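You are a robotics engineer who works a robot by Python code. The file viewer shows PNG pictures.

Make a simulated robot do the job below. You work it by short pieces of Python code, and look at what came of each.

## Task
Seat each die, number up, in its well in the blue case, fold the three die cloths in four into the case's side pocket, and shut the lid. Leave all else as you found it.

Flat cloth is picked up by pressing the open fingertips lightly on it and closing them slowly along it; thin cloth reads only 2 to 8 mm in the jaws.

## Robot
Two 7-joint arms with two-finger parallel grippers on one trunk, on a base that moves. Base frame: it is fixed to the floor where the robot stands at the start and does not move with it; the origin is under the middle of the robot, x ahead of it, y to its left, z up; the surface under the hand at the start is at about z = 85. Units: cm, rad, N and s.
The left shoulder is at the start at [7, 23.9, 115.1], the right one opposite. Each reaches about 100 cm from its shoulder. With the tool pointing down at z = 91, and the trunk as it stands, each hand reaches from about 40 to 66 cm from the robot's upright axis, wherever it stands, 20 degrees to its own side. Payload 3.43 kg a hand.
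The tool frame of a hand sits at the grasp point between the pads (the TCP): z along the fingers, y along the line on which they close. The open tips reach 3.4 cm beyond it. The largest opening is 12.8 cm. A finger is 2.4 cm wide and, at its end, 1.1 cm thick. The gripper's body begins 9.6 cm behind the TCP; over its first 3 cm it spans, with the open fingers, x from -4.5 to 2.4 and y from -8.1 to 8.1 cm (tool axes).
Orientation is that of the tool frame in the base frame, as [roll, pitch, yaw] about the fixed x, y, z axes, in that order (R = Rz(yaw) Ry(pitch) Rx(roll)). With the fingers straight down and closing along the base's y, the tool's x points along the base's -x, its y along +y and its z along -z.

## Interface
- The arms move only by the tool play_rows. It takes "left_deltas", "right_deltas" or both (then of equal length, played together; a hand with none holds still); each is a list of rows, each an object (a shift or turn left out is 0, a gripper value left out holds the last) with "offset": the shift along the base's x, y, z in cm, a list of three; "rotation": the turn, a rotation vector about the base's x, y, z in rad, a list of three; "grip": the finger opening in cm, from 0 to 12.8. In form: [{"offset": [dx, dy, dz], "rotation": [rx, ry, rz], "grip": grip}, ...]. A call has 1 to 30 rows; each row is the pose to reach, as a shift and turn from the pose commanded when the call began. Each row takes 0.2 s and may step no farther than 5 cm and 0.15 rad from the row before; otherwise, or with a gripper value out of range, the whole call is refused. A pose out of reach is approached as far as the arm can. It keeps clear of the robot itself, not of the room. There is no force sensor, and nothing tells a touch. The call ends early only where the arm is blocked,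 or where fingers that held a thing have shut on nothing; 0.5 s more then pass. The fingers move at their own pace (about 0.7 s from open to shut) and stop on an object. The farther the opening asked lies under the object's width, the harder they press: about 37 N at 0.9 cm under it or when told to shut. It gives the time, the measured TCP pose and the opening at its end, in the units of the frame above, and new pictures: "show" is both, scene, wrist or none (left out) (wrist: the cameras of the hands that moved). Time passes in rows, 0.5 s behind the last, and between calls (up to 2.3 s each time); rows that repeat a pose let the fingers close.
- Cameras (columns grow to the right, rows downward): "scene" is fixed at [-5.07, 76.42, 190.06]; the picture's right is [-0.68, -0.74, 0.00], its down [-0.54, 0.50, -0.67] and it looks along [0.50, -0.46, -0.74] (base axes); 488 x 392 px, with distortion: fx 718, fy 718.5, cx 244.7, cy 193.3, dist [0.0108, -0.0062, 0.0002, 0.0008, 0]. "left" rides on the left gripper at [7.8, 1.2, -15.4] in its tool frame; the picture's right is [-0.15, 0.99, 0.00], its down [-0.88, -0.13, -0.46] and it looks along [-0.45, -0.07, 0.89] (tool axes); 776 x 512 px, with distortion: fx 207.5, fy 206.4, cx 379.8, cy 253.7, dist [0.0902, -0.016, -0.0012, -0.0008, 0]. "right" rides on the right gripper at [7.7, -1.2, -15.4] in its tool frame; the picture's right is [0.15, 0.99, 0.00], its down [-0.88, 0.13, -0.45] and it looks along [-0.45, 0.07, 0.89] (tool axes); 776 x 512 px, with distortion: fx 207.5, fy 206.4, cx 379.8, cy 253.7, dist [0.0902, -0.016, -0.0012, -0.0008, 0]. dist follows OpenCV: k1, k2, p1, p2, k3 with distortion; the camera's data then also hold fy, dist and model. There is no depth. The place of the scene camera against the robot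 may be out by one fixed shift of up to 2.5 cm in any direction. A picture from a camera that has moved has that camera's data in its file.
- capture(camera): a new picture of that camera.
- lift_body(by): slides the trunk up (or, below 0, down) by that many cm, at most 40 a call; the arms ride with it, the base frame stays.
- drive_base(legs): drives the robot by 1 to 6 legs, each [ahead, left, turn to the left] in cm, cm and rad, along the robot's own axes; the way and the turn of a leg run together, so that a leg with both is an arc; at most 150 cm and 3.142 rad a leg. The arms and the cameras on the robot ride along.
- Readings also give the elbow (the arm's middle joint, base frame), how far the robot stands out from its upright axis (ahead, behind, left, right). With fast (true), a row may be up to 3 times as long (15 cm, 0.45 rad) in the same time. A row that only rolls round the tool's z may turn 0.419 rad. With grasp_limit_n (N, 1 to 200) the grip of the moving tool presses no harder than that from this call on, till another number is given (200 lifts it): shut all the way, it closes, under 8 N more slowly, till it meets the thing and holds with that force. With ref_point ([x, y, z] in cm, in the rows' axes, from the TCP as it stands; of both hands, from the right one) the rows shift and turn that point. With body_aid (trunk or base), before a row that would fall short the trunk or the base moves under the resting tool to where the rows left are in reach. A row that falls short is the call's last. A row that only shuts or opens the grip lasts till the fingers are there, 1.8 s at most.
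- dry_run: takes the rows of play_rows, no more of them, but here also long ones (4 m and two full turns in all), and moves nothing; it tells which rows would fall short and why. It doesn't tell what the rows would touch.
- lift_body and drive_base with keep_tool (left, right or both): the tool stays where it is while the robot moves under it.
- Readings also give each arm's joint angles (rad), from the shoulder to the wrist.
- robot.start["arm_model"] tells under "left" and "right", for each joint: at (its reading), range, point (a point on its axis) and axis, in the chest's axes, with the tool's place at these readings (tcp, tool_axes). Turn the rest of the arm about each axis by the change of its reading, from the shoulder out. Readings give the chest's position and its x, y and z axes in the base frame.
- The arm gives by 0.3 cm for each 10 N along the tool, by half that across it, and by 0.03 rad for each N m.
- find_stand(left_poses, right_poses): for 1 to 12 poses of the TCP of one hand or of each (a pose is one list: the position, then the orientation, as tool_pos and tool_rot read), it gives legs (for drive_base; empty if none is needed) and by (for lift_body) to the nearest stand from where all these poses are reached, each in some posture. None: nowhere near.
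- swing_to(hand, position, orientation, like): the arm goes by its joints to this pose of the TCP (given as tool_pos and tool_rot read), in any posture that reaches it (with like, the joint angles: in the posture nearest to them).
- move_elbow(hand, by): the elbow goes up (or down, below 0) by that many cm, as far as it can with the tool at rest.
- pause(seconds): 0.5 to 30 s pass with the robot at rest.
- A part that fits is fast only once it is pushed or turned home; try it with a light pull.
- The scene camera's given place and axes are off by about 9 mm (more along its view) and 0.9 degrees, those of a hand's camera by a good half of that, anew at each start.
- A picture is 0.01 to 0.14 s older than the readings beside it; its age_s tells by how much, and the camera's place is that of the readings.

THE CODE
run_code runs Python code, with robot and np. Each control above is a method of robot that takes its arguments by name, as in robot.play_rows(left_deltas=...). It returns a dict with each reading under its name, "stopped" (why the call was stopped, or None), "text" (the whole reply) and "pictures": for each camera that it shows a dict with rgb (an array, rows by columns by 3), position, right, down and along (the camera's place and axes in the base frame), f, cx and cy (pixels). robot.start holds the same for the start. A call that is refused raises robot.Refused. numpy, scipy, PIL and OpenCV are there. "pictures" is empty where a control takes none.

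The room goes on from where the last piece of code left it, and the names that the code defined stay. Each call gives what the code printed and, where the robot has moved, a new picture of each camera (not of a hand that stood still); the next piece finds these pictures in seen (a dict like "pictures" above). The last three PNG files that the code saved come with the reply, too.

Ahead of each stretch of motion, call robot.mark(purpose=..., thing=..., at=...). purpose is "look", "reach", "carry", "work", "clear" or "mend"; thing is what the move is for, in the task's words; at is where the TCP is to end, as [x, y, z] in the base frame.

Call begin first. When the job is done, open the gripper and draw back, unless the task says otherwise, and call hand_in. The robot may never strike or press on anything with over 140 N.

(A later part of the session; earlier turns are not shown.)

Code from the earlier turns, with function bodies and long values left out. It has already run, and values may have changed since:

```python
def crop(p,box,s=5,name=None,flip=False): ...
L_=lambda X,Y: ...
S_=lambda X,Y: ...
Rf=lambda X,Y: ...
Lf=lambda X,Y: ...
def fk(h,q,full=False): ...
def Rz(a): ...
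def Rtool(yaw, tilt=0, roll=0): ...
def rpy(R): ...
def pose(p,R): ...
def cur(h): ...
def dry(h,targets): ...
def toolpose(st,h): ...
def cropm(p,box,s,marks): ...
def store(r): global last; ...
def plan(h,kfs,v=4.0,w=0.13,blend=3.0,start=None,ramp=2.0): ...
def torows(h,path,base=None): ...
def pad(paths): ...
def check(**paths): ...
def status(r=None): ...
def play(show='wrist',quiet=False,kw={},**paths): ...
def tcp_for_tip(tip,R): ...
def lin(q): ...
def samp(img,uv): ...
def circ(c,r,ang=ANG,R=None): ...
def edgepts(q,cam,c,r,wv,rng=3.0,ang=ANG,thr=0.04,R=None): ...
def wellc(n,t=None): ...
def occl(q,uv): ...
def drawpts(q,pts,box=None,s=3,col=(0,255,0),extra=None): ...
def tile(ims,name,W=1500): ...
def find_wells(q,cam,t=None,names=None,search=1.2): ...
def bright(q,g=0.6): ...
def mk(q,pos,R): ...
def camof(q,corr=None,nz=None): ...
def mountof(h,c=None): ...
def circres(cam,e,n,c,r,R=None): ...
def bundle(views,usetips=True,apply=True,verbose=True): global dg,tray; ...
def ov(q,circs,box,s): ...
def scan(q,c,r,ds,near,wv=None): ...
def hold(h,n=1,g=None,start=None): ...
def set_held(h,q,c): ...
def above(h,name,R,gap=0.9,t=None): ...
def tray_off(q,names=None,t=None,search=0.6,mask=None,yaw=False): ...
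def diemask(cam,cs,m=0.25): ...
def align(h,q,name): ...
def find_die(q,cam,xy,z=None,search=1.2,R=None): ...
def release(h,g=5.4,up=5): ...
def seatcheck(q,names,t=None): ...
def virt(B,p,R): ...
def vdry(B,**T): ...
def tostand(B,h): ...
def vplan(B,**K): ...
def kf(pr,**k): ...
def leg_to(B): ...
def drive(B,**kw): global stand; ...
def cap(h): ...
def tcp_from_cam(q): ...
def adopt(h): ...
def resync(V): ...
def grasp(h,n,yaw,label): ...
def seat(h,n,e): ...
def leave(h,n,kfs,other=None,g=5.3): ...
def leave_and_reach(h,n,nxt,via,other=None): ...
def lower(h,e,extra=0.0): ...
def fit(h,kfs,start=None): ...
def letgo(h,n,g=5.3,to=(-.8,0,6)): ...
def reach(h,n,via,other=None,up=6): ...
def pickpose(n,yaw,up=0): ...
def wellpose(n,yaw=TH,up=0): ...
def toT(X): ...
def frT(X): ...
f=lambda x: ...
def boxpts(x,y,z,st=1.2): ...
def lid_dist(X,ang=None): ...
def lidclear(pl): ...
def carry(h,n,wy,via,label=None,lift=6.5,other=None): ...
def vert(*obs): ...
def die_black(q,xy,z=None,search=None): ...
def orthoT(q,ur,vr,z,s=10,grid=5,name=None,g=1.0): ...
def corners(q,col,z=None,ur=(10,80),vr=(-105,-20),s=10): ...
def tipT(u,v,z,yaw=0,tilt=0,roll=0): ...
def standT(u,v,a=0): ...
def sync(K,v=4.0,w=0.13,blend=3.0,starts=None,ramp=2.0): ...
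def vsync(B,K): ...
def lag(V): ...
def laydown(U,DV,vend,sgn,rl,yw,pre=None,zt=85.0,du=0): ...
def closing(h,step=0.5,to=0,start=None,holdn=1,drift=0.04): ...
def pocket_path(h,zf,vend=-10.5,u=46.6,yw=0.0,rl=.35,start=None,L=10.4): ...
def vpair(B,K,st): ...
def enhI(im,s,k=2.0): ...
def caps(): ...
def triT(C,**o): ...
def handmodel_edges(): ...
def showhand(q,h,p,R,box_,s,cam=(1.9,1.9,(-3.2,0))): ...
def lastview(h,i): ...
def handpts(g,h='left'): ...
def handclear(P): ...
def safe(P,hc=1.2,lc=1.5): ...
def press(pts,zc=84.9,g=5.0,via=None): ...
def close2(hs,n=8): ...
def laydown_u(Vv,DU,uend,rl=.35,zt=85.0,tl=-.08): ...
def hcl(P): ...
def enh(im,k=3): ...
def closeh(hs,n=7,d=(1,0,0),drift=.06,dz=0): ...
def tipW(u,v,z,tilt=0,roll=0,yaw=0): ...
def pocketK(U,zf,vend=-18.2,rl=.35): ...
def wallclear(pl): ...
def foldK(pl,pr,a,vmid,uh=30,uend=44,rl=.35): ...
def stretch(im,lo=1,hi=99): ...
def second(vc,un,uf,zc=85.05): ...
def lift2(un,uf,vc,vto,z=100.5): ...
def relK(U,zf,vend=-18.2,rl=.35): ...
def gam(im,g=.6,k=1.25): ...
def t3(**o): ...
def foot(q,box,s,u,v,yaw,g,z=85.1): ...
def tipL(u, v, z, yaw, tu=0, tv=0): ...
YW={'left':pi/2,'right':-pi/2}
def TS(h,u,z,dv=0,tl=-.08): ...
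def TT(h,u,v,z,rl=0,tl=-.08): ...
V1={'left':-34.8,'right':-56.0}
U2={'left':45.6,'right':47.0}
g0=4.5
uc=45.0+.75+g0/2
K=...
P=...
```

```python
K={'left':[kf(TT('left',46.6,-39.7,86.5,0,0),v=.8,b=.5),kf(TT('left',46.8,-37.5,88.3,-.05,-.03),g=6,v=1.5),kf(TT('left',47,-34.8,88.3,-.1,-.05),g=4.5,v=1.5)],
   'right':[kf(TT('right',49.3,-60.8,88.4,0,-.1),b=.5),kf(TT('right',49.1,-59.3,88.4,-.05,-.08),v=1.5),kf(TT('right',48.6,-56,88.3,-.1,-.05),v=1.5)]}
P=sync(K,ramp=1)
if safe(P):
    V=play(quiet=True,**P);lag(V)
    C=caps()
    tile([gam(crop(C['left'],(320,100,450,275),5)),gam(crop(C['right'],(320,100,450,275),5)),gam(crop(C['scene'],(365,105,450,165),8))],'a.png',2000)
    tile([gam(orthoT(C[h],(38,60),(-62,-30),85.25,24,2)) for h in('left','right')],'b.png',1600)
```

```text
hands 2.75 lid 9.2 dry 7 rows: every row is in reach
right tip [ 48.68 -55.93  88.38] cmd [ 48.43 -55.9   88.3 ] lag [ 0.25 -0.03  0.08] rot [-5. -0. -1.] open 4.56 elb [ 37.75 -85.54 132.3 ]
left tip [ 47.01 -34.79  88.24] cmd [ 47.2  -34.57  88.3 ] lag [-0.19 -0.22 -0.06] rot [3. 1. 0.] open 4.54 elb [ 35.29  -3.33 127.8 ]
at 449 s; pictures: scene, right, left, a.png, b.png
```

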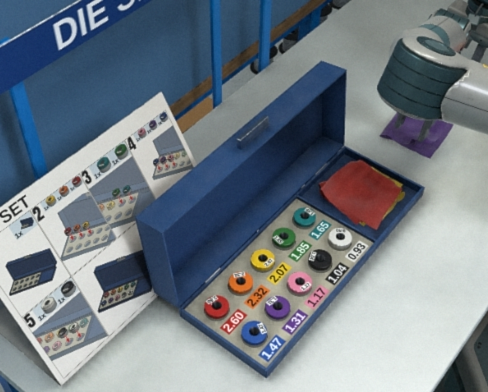

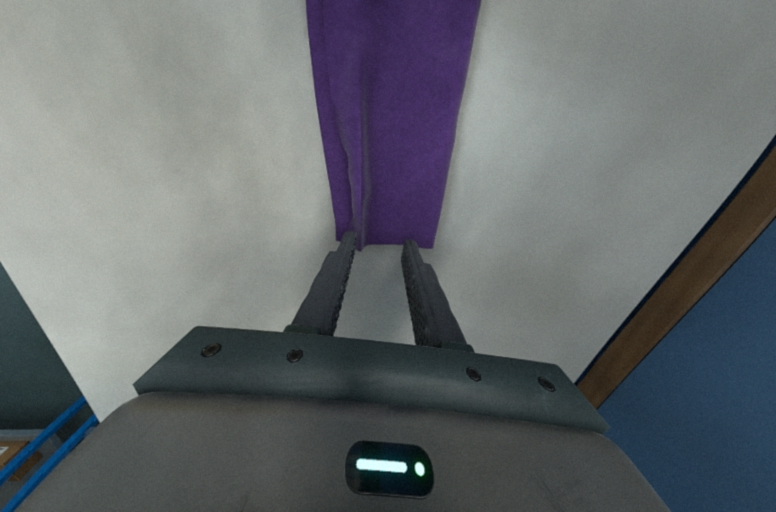

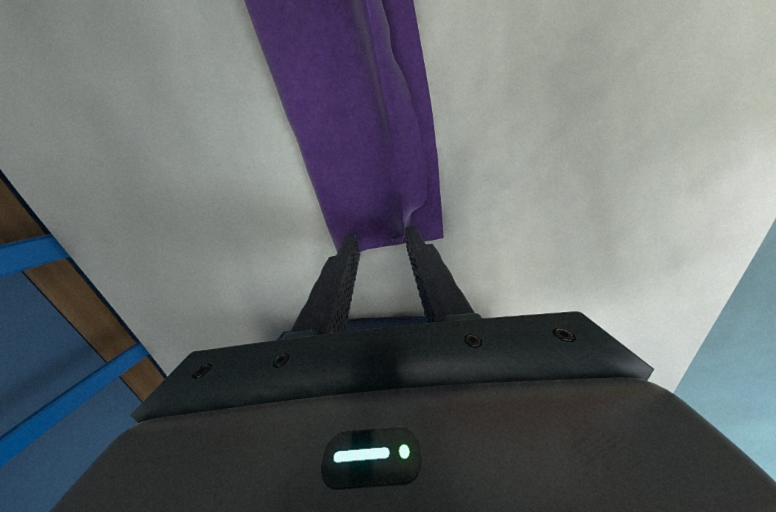

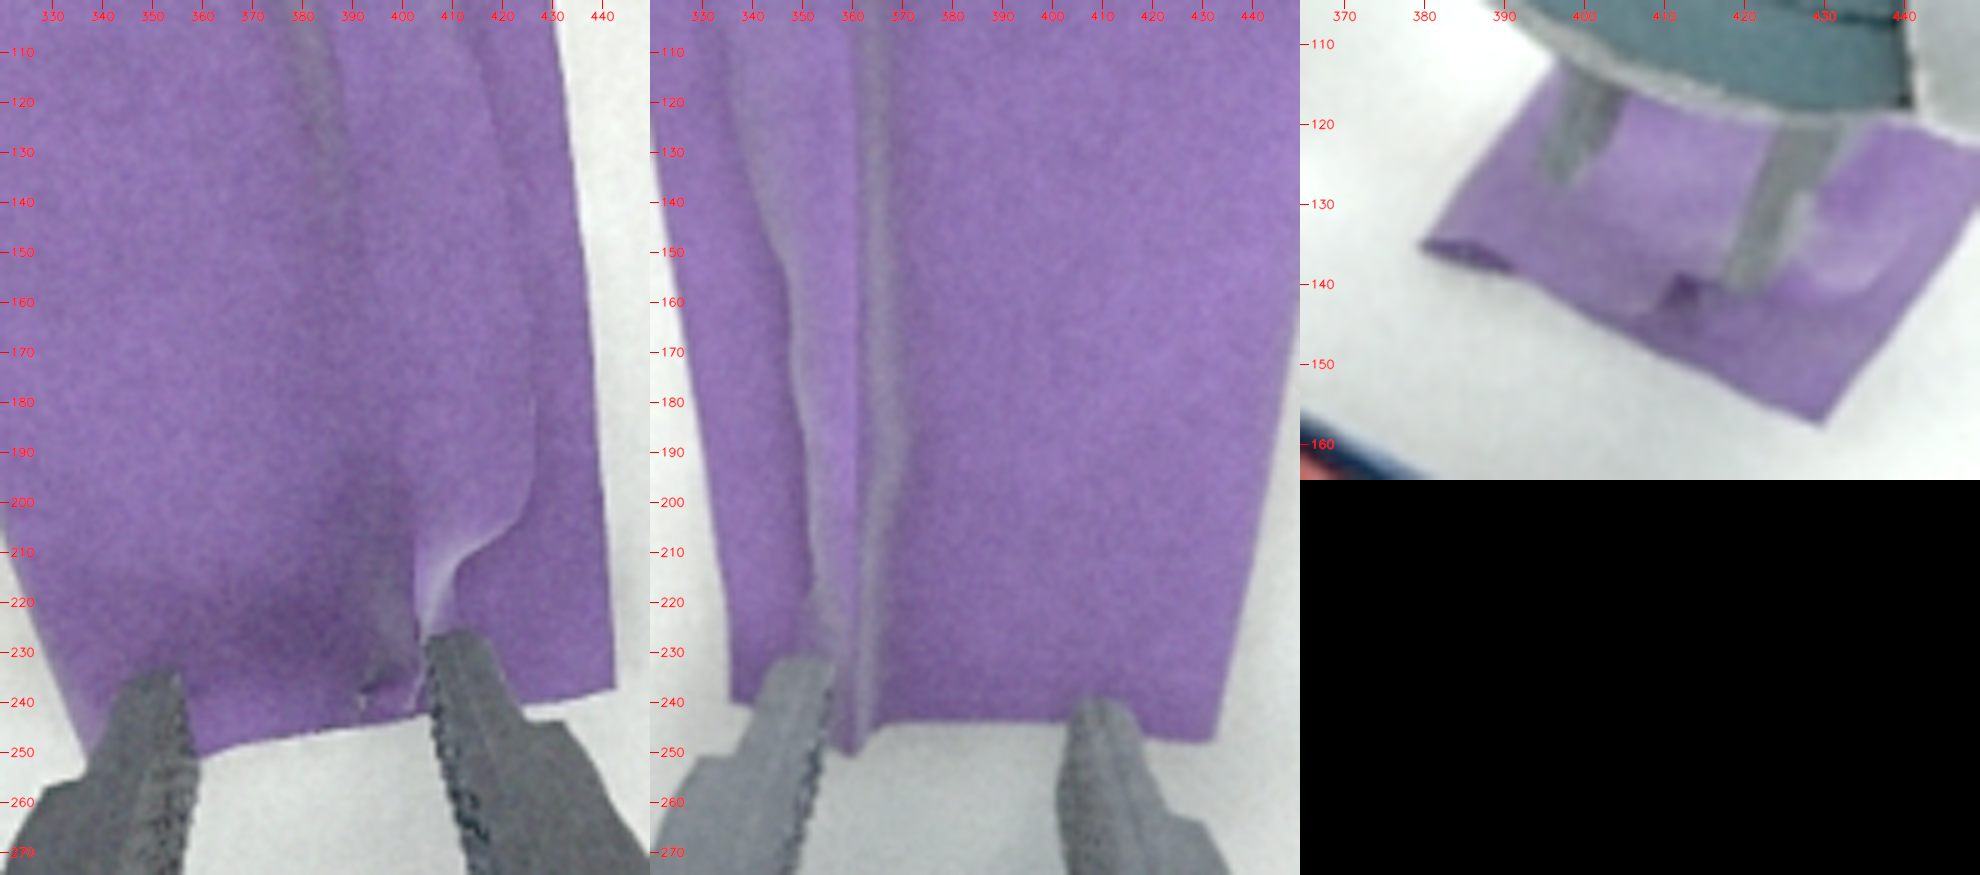

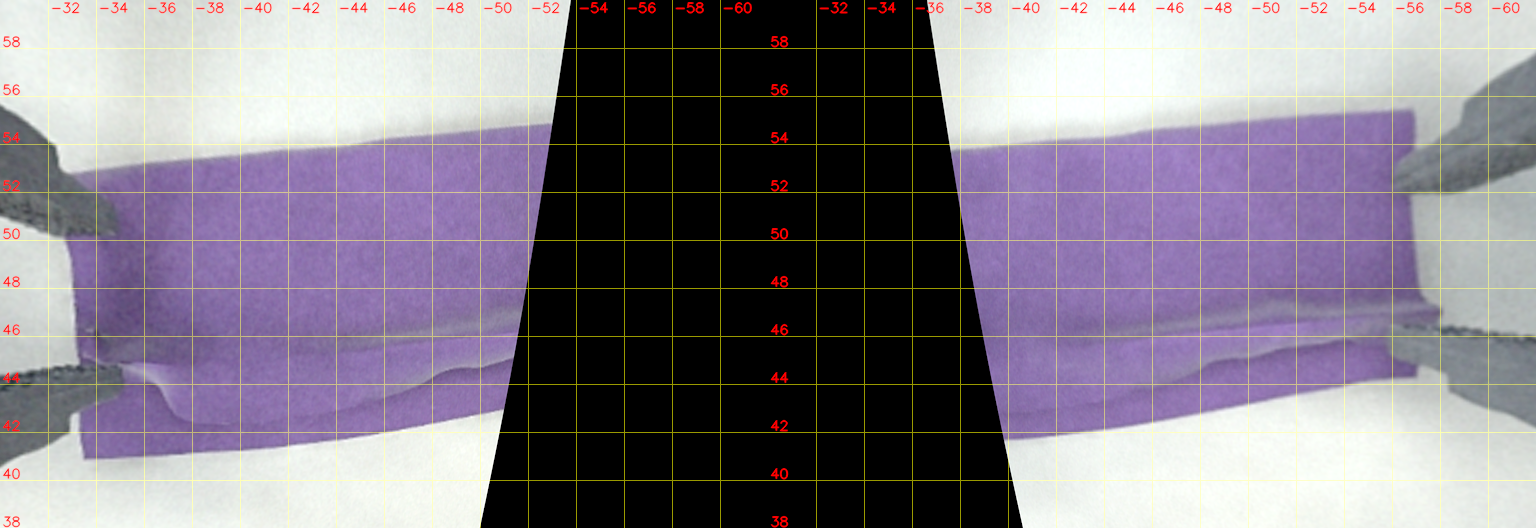

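```python
dl=np.array([np.cos(.63),np.sin(.63)]);cl=np.array([45.2,-36.3])+[.15,.28]
TLf=lambda z,s=0,tl=0:tipT(*(cl-dl*s),z,2.2,tl)
K={'left':[kf(TLf(87.6),g=4.7,v=1.2,b=.5),kf(TLf(85.8),v=.7,b=0),kf(TLf(85.05),v=.35)],
   'right':[kf(TT('right',48.7,-55.6,87.6,0,-.04),g=4.5,v=1.2,b=.5),kf(TT('right',48.7,-55.6,85.85,0,-.04),v=.7,b=0),kf(TT('right',48.7,-55.6,85.1,0,-.04),v=.35)]}
P=sync(K,ramp=1);print(hcl(P))
K2={'left':[kf(TLf(85.0,1.2),g=7.1,v=.2)],'right':[kf(TT('right',47.55,-55.6,85.05,0,-.04),g=6.8,v=.2)]}
P2=sync(K2,ramp=0,starts={h:P[h][-1] for h in P});print(hcl(P2))
PP={h:P[h]+P2[h] for h in P}
if safe(PP):
    V=play(quiet=True,**PP);lag(V)
    C=caps()
    tile([gam(crop(C['left'],(300,150,460,320),5)),gam(crop(C['right'],(300,100,450,275),5)),gam(crop(C['scene'],(365,105,450,165),8))],'a.png',2000)
```

```text
[2.3 1.5 0.9 0.5 0.4 0.5 0.5 0.5 0.5 0.5 0.5]
[0.5 0.5 0.5 0.5 0.5 0.5 0.5]
hands 0.42 lid 8.8 dry 18 rows: every row is in reach
at 449 s; pictures: scene
```

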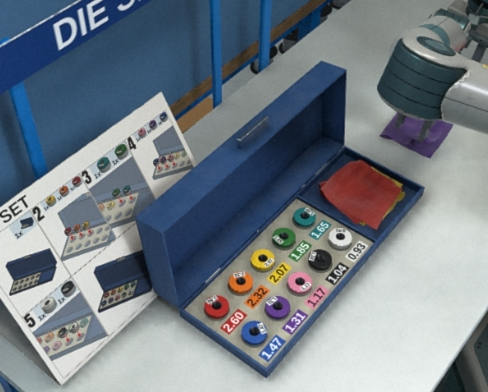

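```python
tl=-.08;tr=-.11
K={'left':[kf(TLf(87.6,0,tl),g=4.7,v=1.2,b=.5),kf(TLf(85.9,0,tl),v=.7,b=0),kf(TLf(85.15,0,tl),v=.35)],
   'right':[kf(TT('right',48.7,-55.3,87.6,0,tr),g=4.5,v=1.2,b=.5),kf(TT('right',48.7,-55.3,85.93,0,tr),v=.7,b=0),kf(TT('right',48.7,-55.3,85.2,0,tr),v=.35)]}
P=sync(K,ramp=1);print(hcl(P))
K2={'left':[kf(TLf(85.1,1.2,tl),g=7.1,v=.2)],'right':[kf(TT('right',47.55,-55.3,85.14,0,tr),g=6.8,v=.2)]}
P2=sync(K2,ramp=0,starts={h:P[h][-1] for h in P});print(hcl(P2))
PP={h:P[h]+P2[h] for h in P}
if safe(PP):
    V=play(quiet=True,**PP);lag(V)
    C=caps()
    tile([gam(crop(C['left'],(300,150,460,320),5)),gam(crop(C['right'],(300,100,450,275),5)),gam(crop(C['scene'],(365,105,450,165),8))],'a.png',2000)
```

```text
[2.5 2.1 2.  2.  2.2 2.4 2.4 2.4 2.4 2.4 2.4]
[2.3 2.2 2.1 2.  1.9 1.8 1.7]
hands 1.69 lid 8.6 dry 18 rows: every row is in reach
right tip [ 47.66 -55.26  85.35] cmd [ 47.38 -55.2   85.14] lag [ 0.28 -0.06  0.21] rot [-5. -2. -3.] open 6.84 elb [ 38.75 -86.29 129.2 ]
left tip [ 44.25 -36.92  85.22] cmd [ 44.38 -36.73  85.1 ] lag [-0.13 -0.19  0.12] rot [ 7. -1. -2.] open 7.08 elb [ 36.76  -5.06 126.5 ]
at 453 s; pictures: scene, right, left, a.png
```

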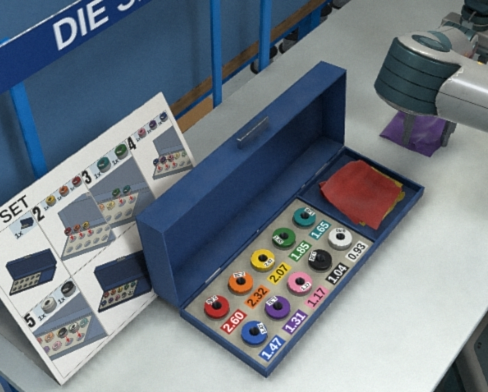

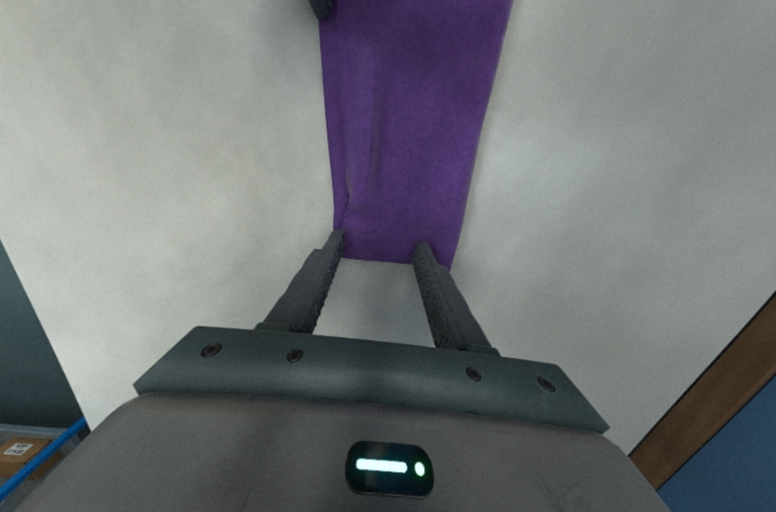

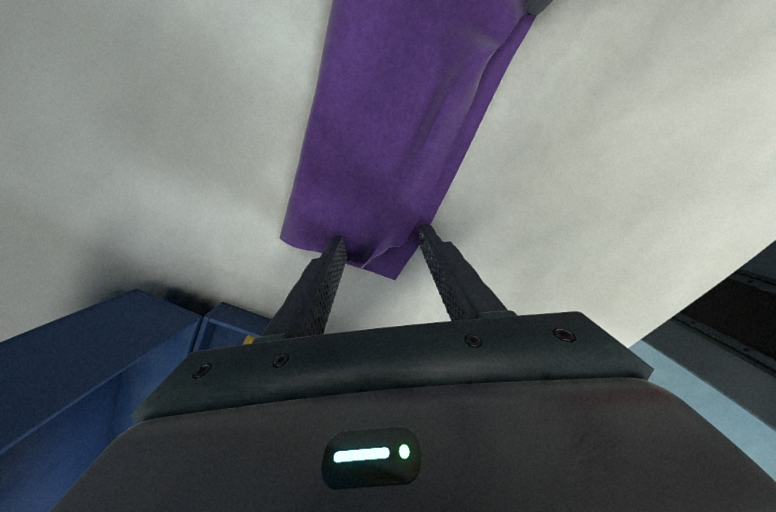

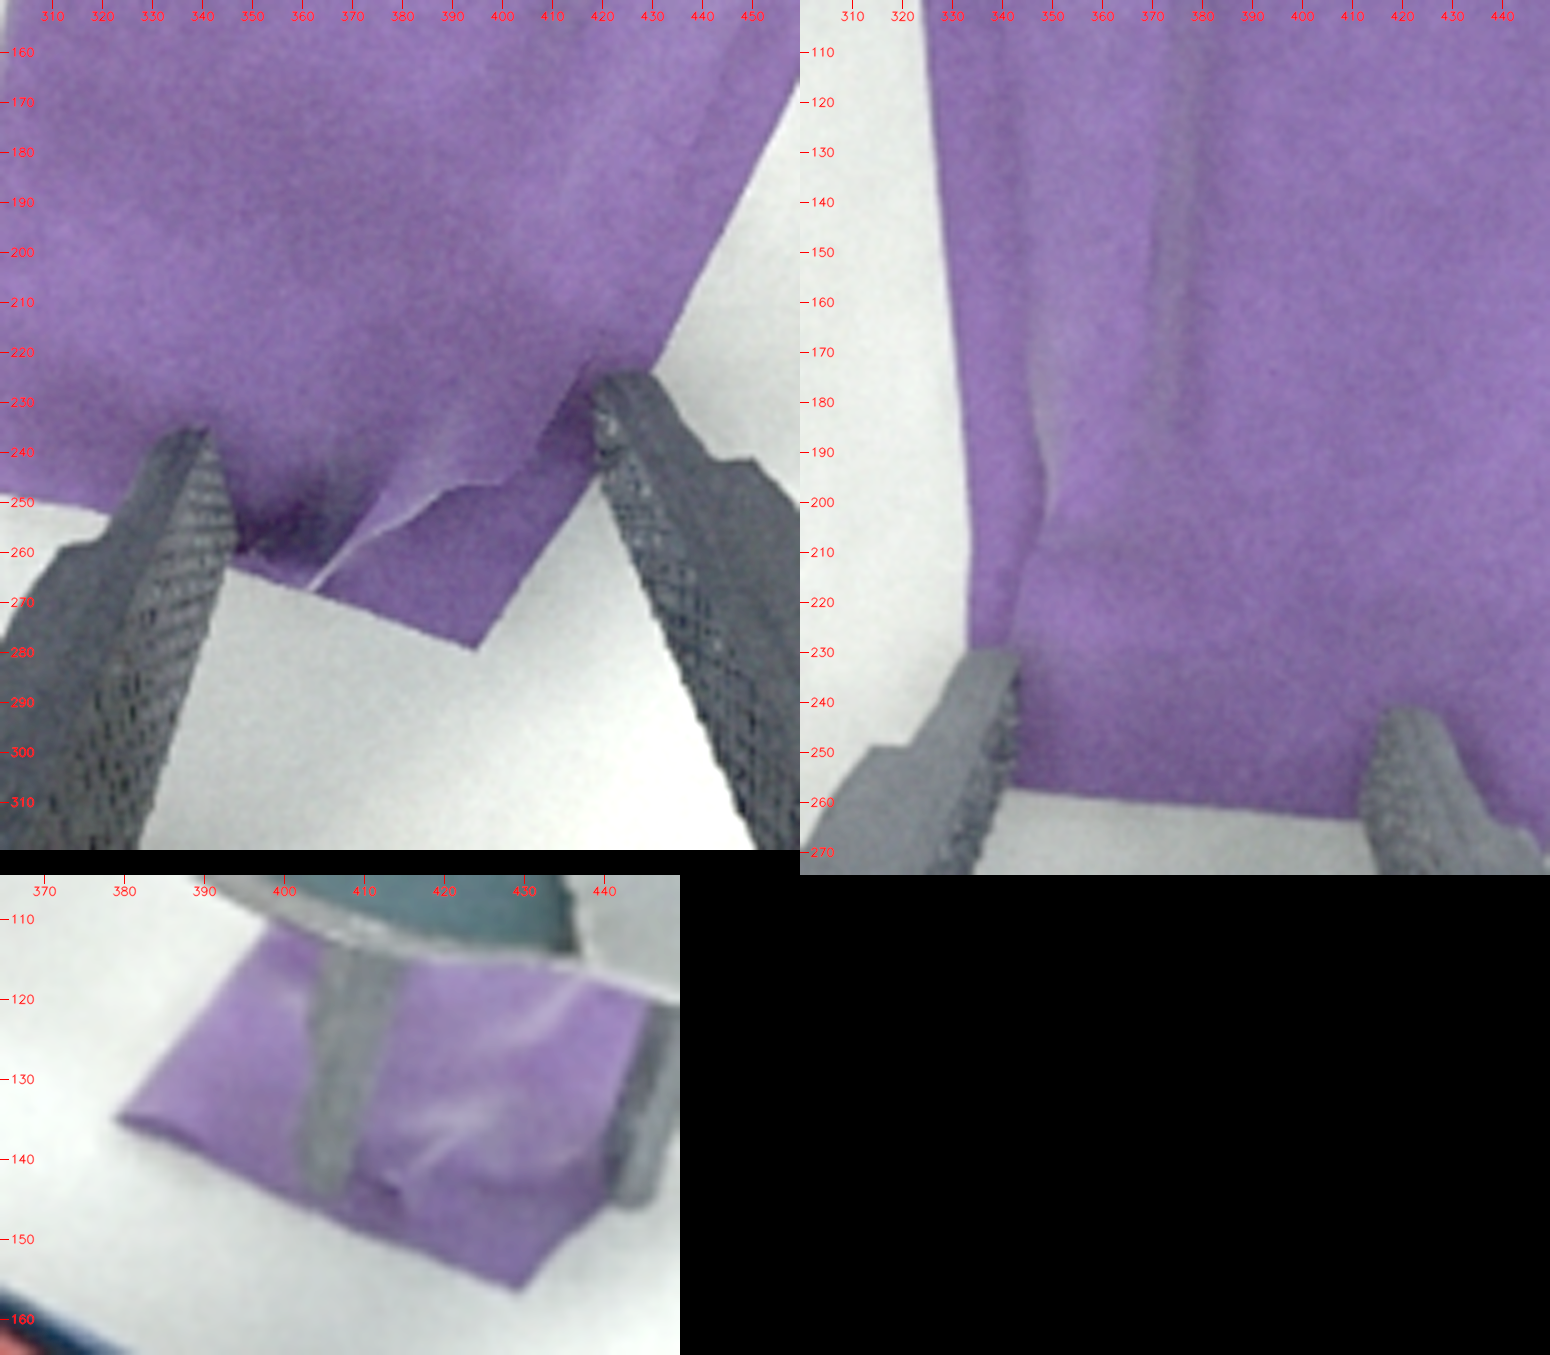

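```python
K={'left':[kf(TLf(86.6,1.2,tl),v=.8,b=.5),kf(TT('left',42.5,-36,89,-.35,-.05),g=4.5,v=1.6)],
   'right':[kf(TT('right',47.55,-55.3,86.6,0,tr),v=.8,b=.5),kf(tipT(46,-60,90,-1.1,.1),g=5.5,v=1.6)]}
P=sync(K,ramp=1);print(hcl(P))
if safe(P):
    V=play(quiet=True,**P);lag(V)
    C=caps()
    tile([gam(crop(C['left'],(310,160,420,270),8)),gam(crop(C['scene'],(375,115,450,165),12))],'a.png',2000)
    tile([gam(orthoT(C[h],(38,60),(-62,-30),85.25,24,2)) for h in('left','right')],'b.png',1600)
```

```text
[1.7 1.7 1.6 1.6 2.1 3.  3.3 4.  4.5]
hands 1.6 lid 10.3 dry 9 rows: every row is in reach
right tip [ 46.15 -60.03  90.01] cmd [ 46. -60.  90.] lag [ 0.15 -0.03  0.01] rot [1. 1. 2.] open 5.54 elb [ 37.   -86.54 133.  ]
left tip [ 42.51 -35.93  88.97] cmd [ 42.7  -35.77  89.  ] lag [-0.19 -0.16 -0.03] rot [ 2.  3. -1.] open 4.46 elb [ 35.16  -4.92 130.61]
at 456 s; pictures: scene, right, left, a.png, b.png
```

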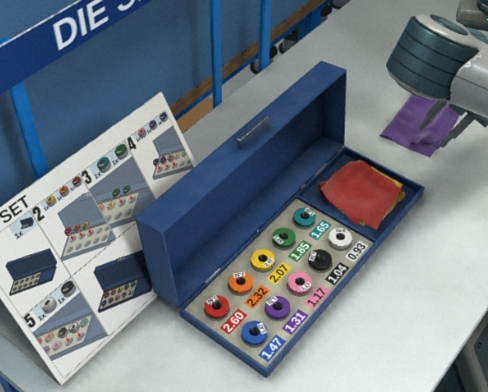

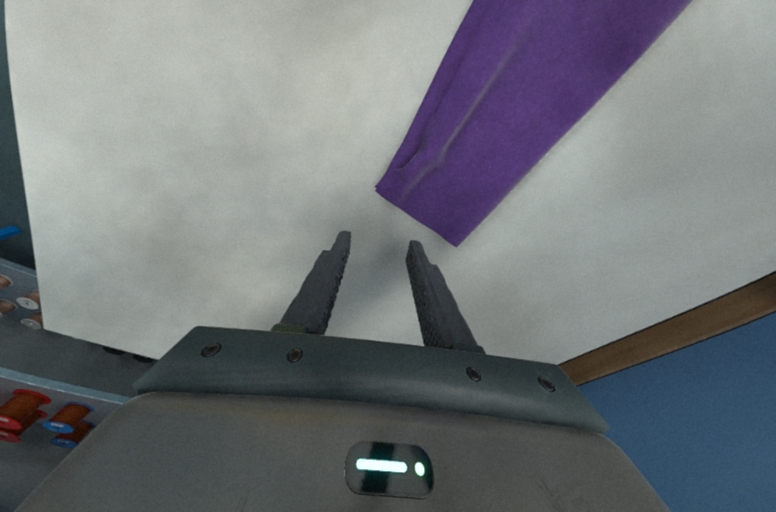

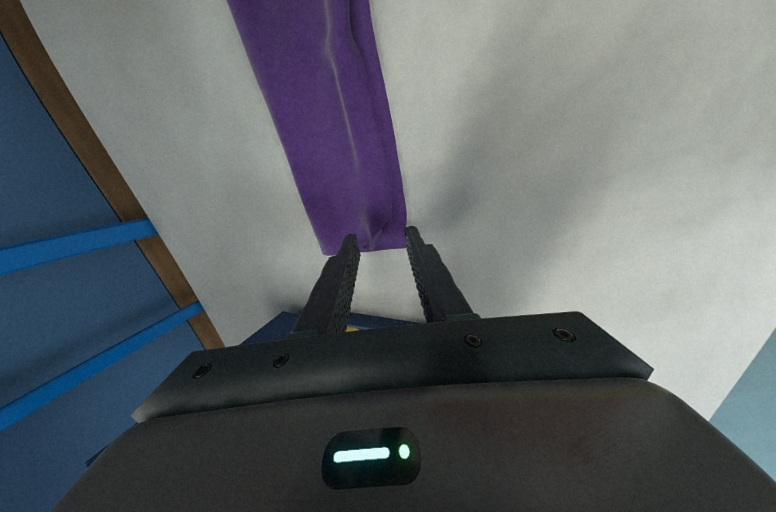

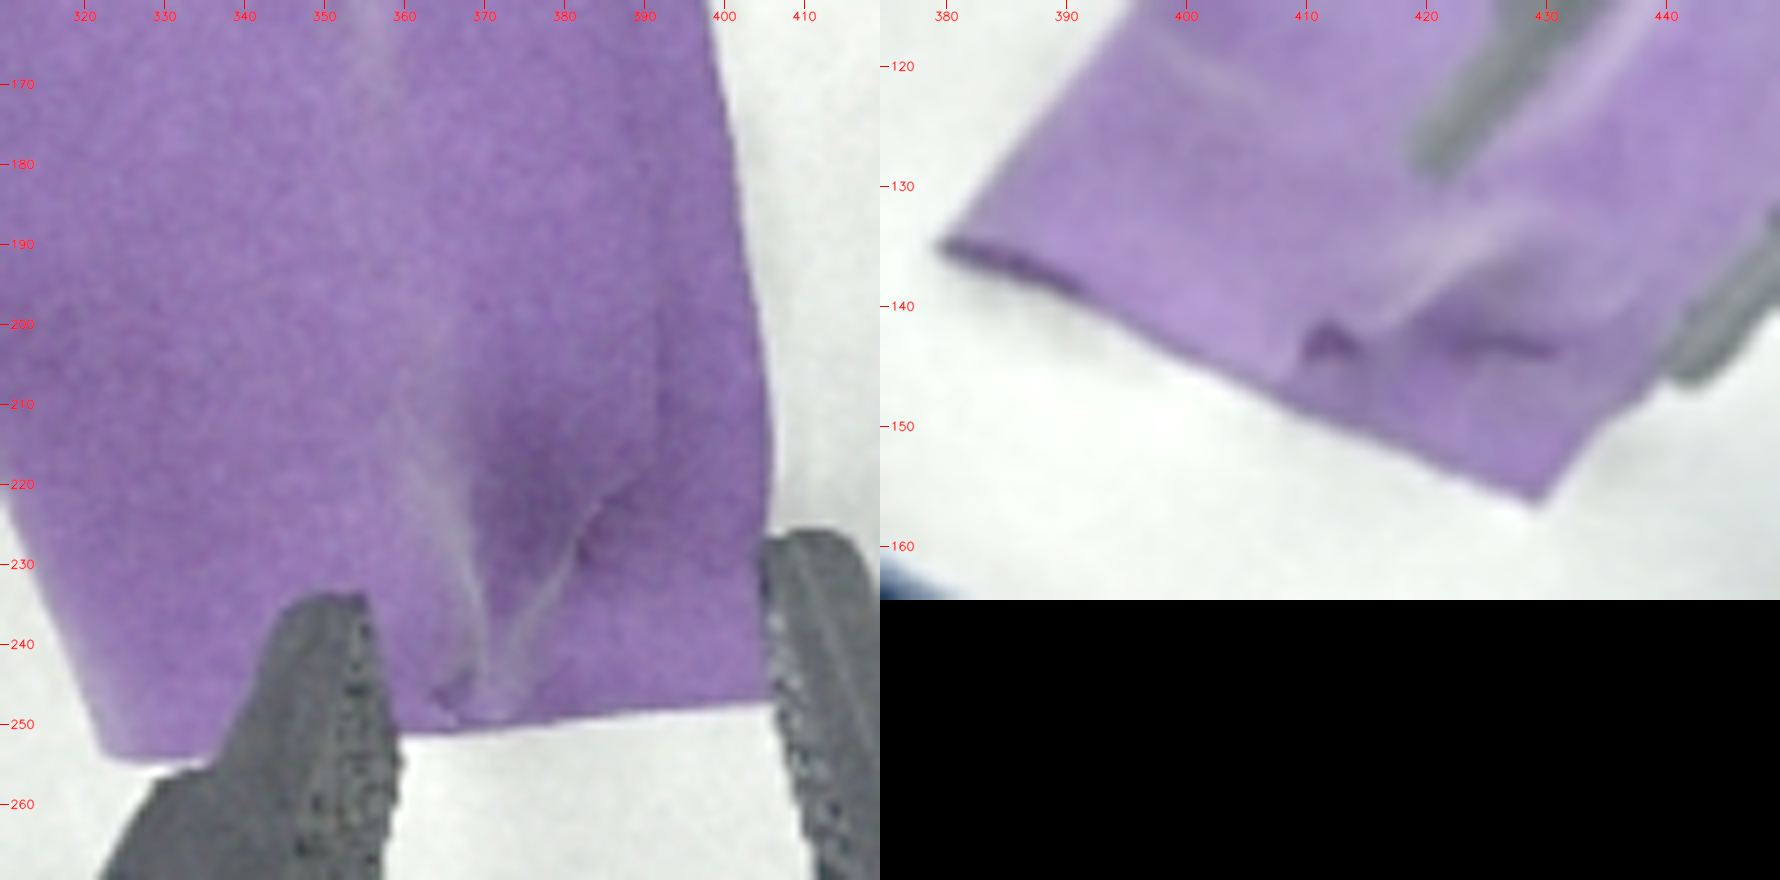

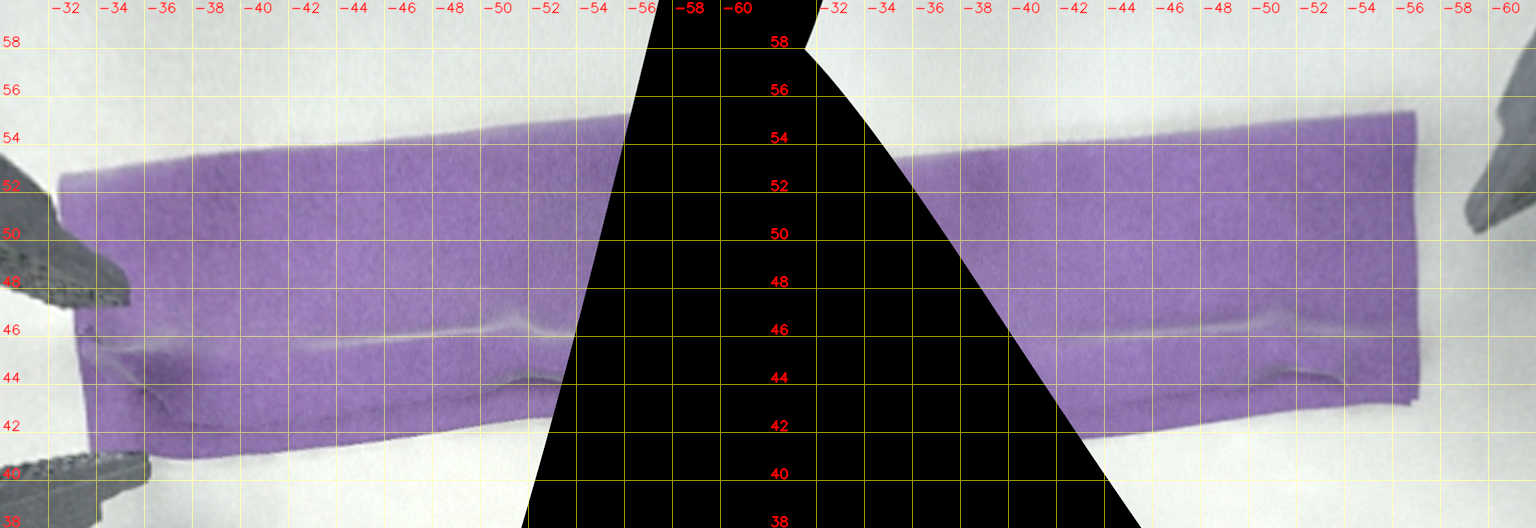

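```python
dl=np.array([np.cos(.38),np.sin(.38)]);cl=np.array([45.9,-35.25])+[.17,.2]
TLf=lambda z,s=0:tipT(*(cl-dl*s),z,1.95,0)
P={'left':plan('left',[kf(TLf(87.8),g=2.9,v=1.5,b=.5),kf(TLf(85.8),v=.7,b=0),kf(TLf(84.98),v=.35)],ramp=1)}
if safe(P):
    V=play(quiet=True,**P);lag(V)
    C=caps()
    tile([gam(crop(C['left'],(330,180,440,290),8)),gam(crop(C['scene'],(375,115,450,165),12))],'a.png',2000)
```

```text
hands 2.48 lid 8.1 dry 11 rows: every row is in reach
left tip [ 45.87 -35.31  85.22] cmd [ 46.07 -35.05  84.98] lag [-0.2  -0.26  0.24] rot [-6.  0. -4.] open 2.88 elb [ 36.94  -5.89 127.2 ]
at 458 s; pictures: scene, left, a.png
```

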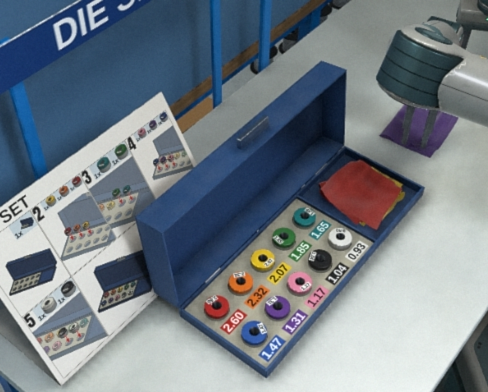

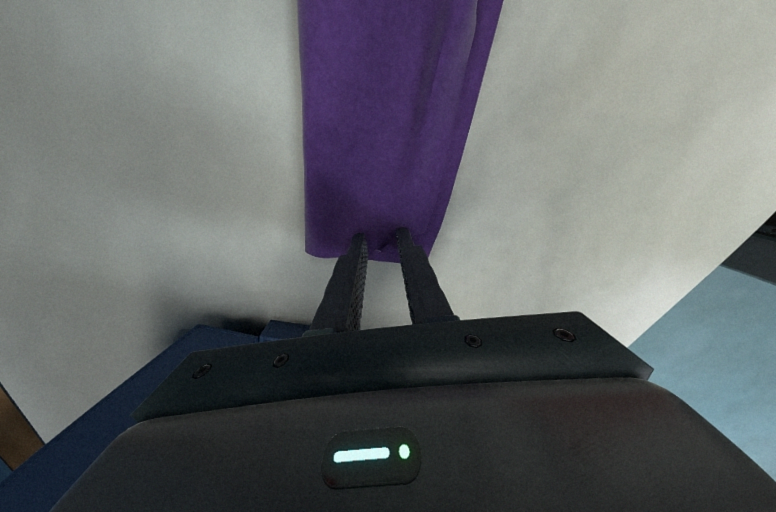

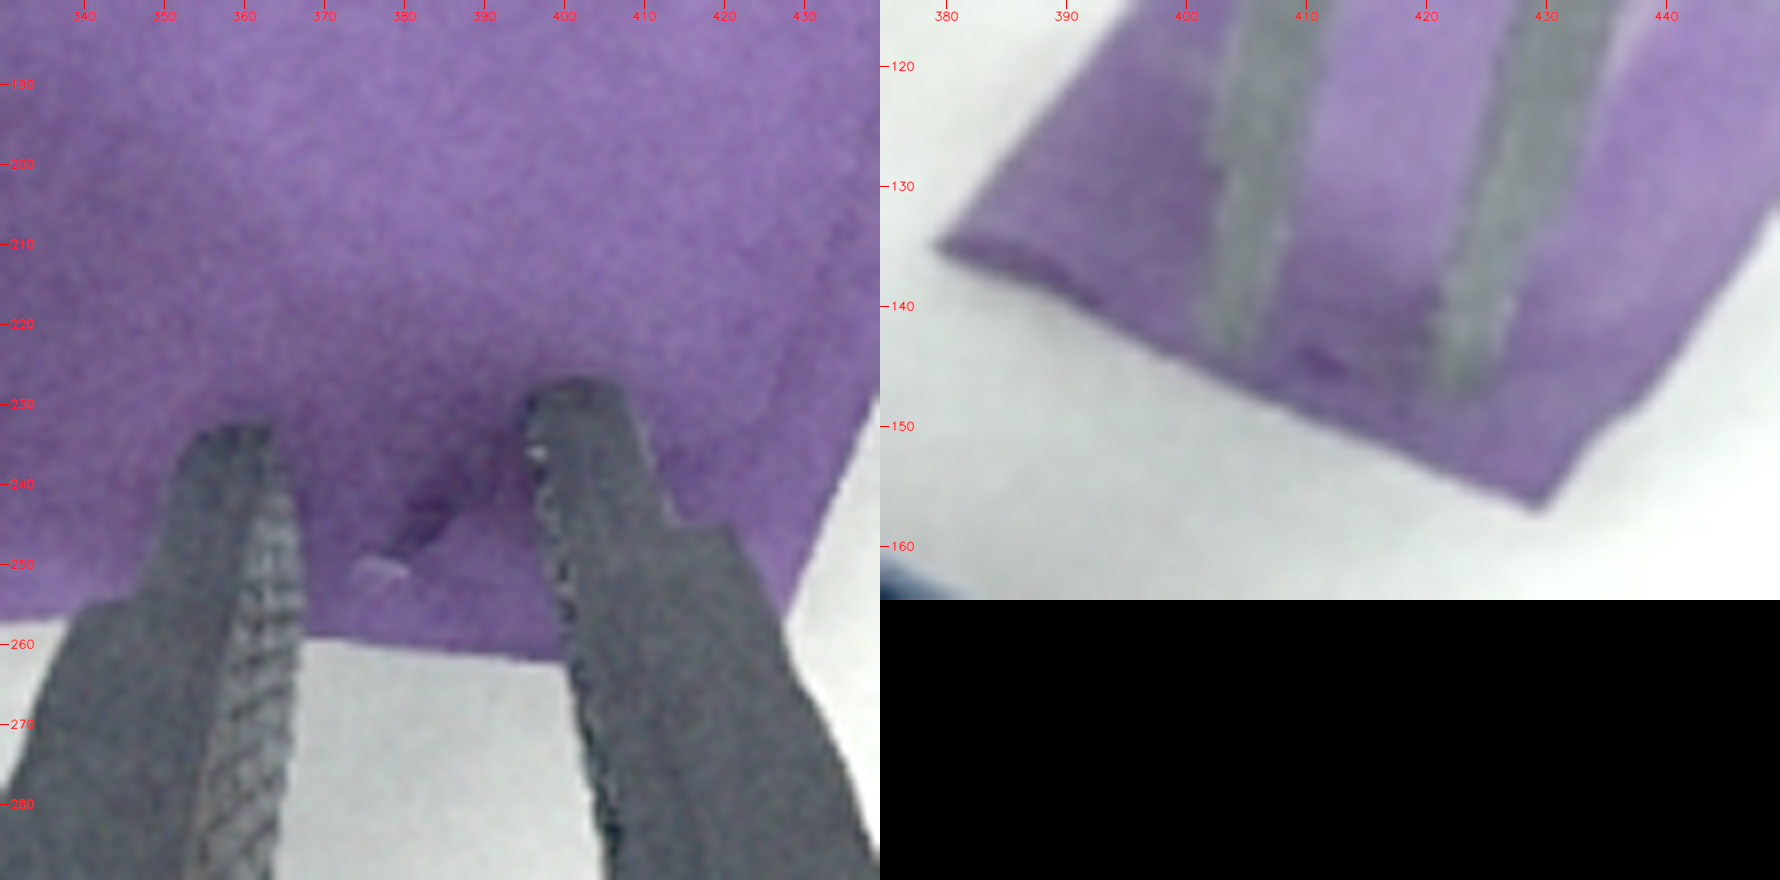

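```python
P={'left':plan('left',[kf(TLf(84.95,1.15),g=5.2,v=.2)],ramp=0)}
if safe(P):
    V=play(quiet=True,**P);lag(V)
    C=caps()
    tile([gam(crop(C['left'],(330,180,440,290),8)),gam(crop(C['scene'],(375,115,450,165),12))],'a.png',2000)
```

```text
hands 3.95 lid 8.3 dry 6 rows: every row is in reach
left tip [ 44.93 -35.75  85.21] cmd [ 45.   -35.48  84.95] lag [-0.08 -0.27  0.26] rot [-1.  4.  3.] open 5.14 elb [ 37.09  -6.22 127.29]
at 460 s; pictures: scene, left, a.png
```

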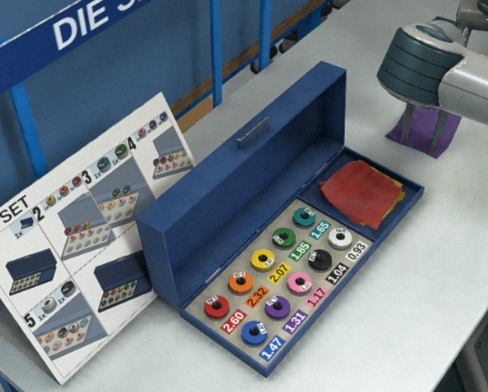

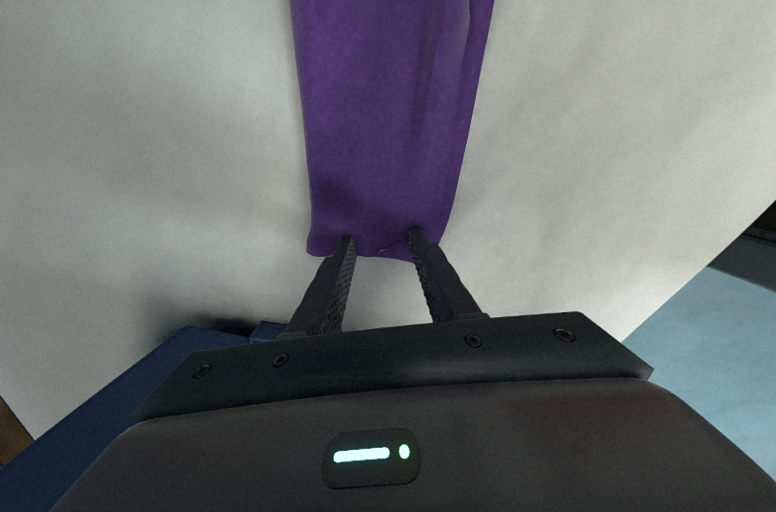

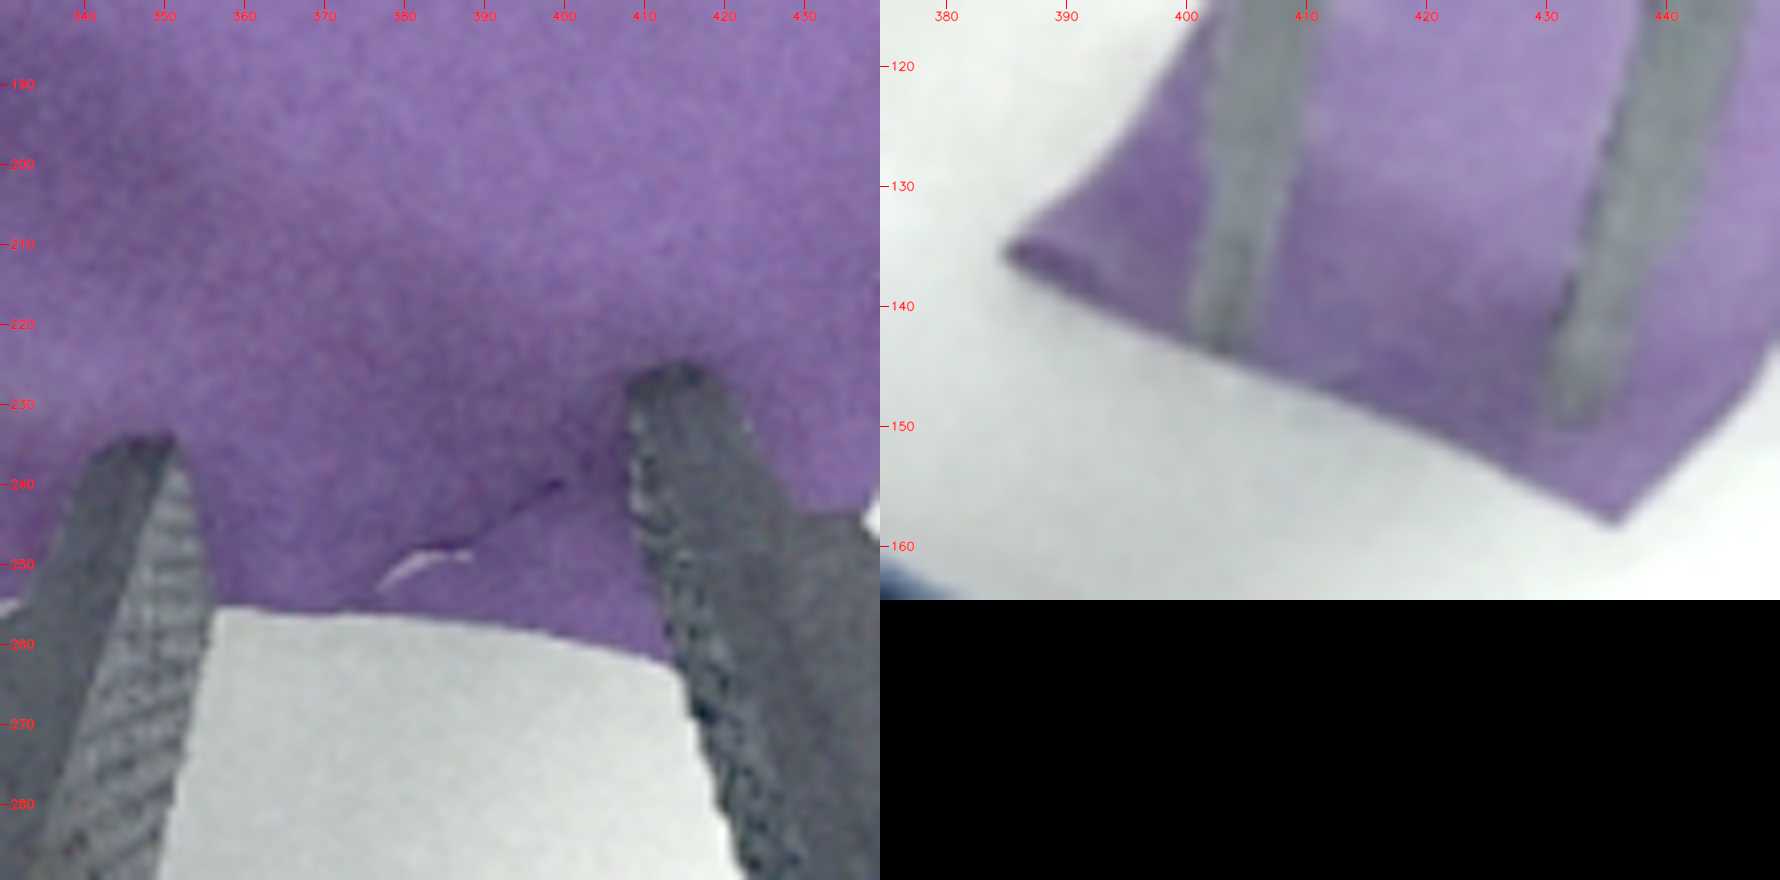

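```python
P={'left':plan('left',[kf(TLf(86.6,1.15),v=.8,b=.5),kf(tipT(44,-31,88,1.45,-.05),g=4.5,v=1.6)],ramp=1)}
if safe(P):
    V=play(quiet=True,**P);lag(V)
    C=caps()
    tile([gam(crop(C['left'],(310,130,440,230),8)),gam(crop(C['scene'],(375,115,450,165),10))],'a.png',2000)
    tile([gam(orthoT(C[h],(38,60),(-62,-30),85.25,24,2)) for h in('left','right')],'b.png',1600)
```

```text
hands 3.69 lid 7.8 dry 7 rows: every row is in reach
left tip [ 43.81 -31.14  87.93] cmd [ 44. -31.  88.] lag [-0.19 -0.14 -0.07] rot [-4.  3.  1.] open 4.58 elb [ 33.12  -0.18 127.7 ]
at 462 s; pictures: scene, left, a.png, b.png
```

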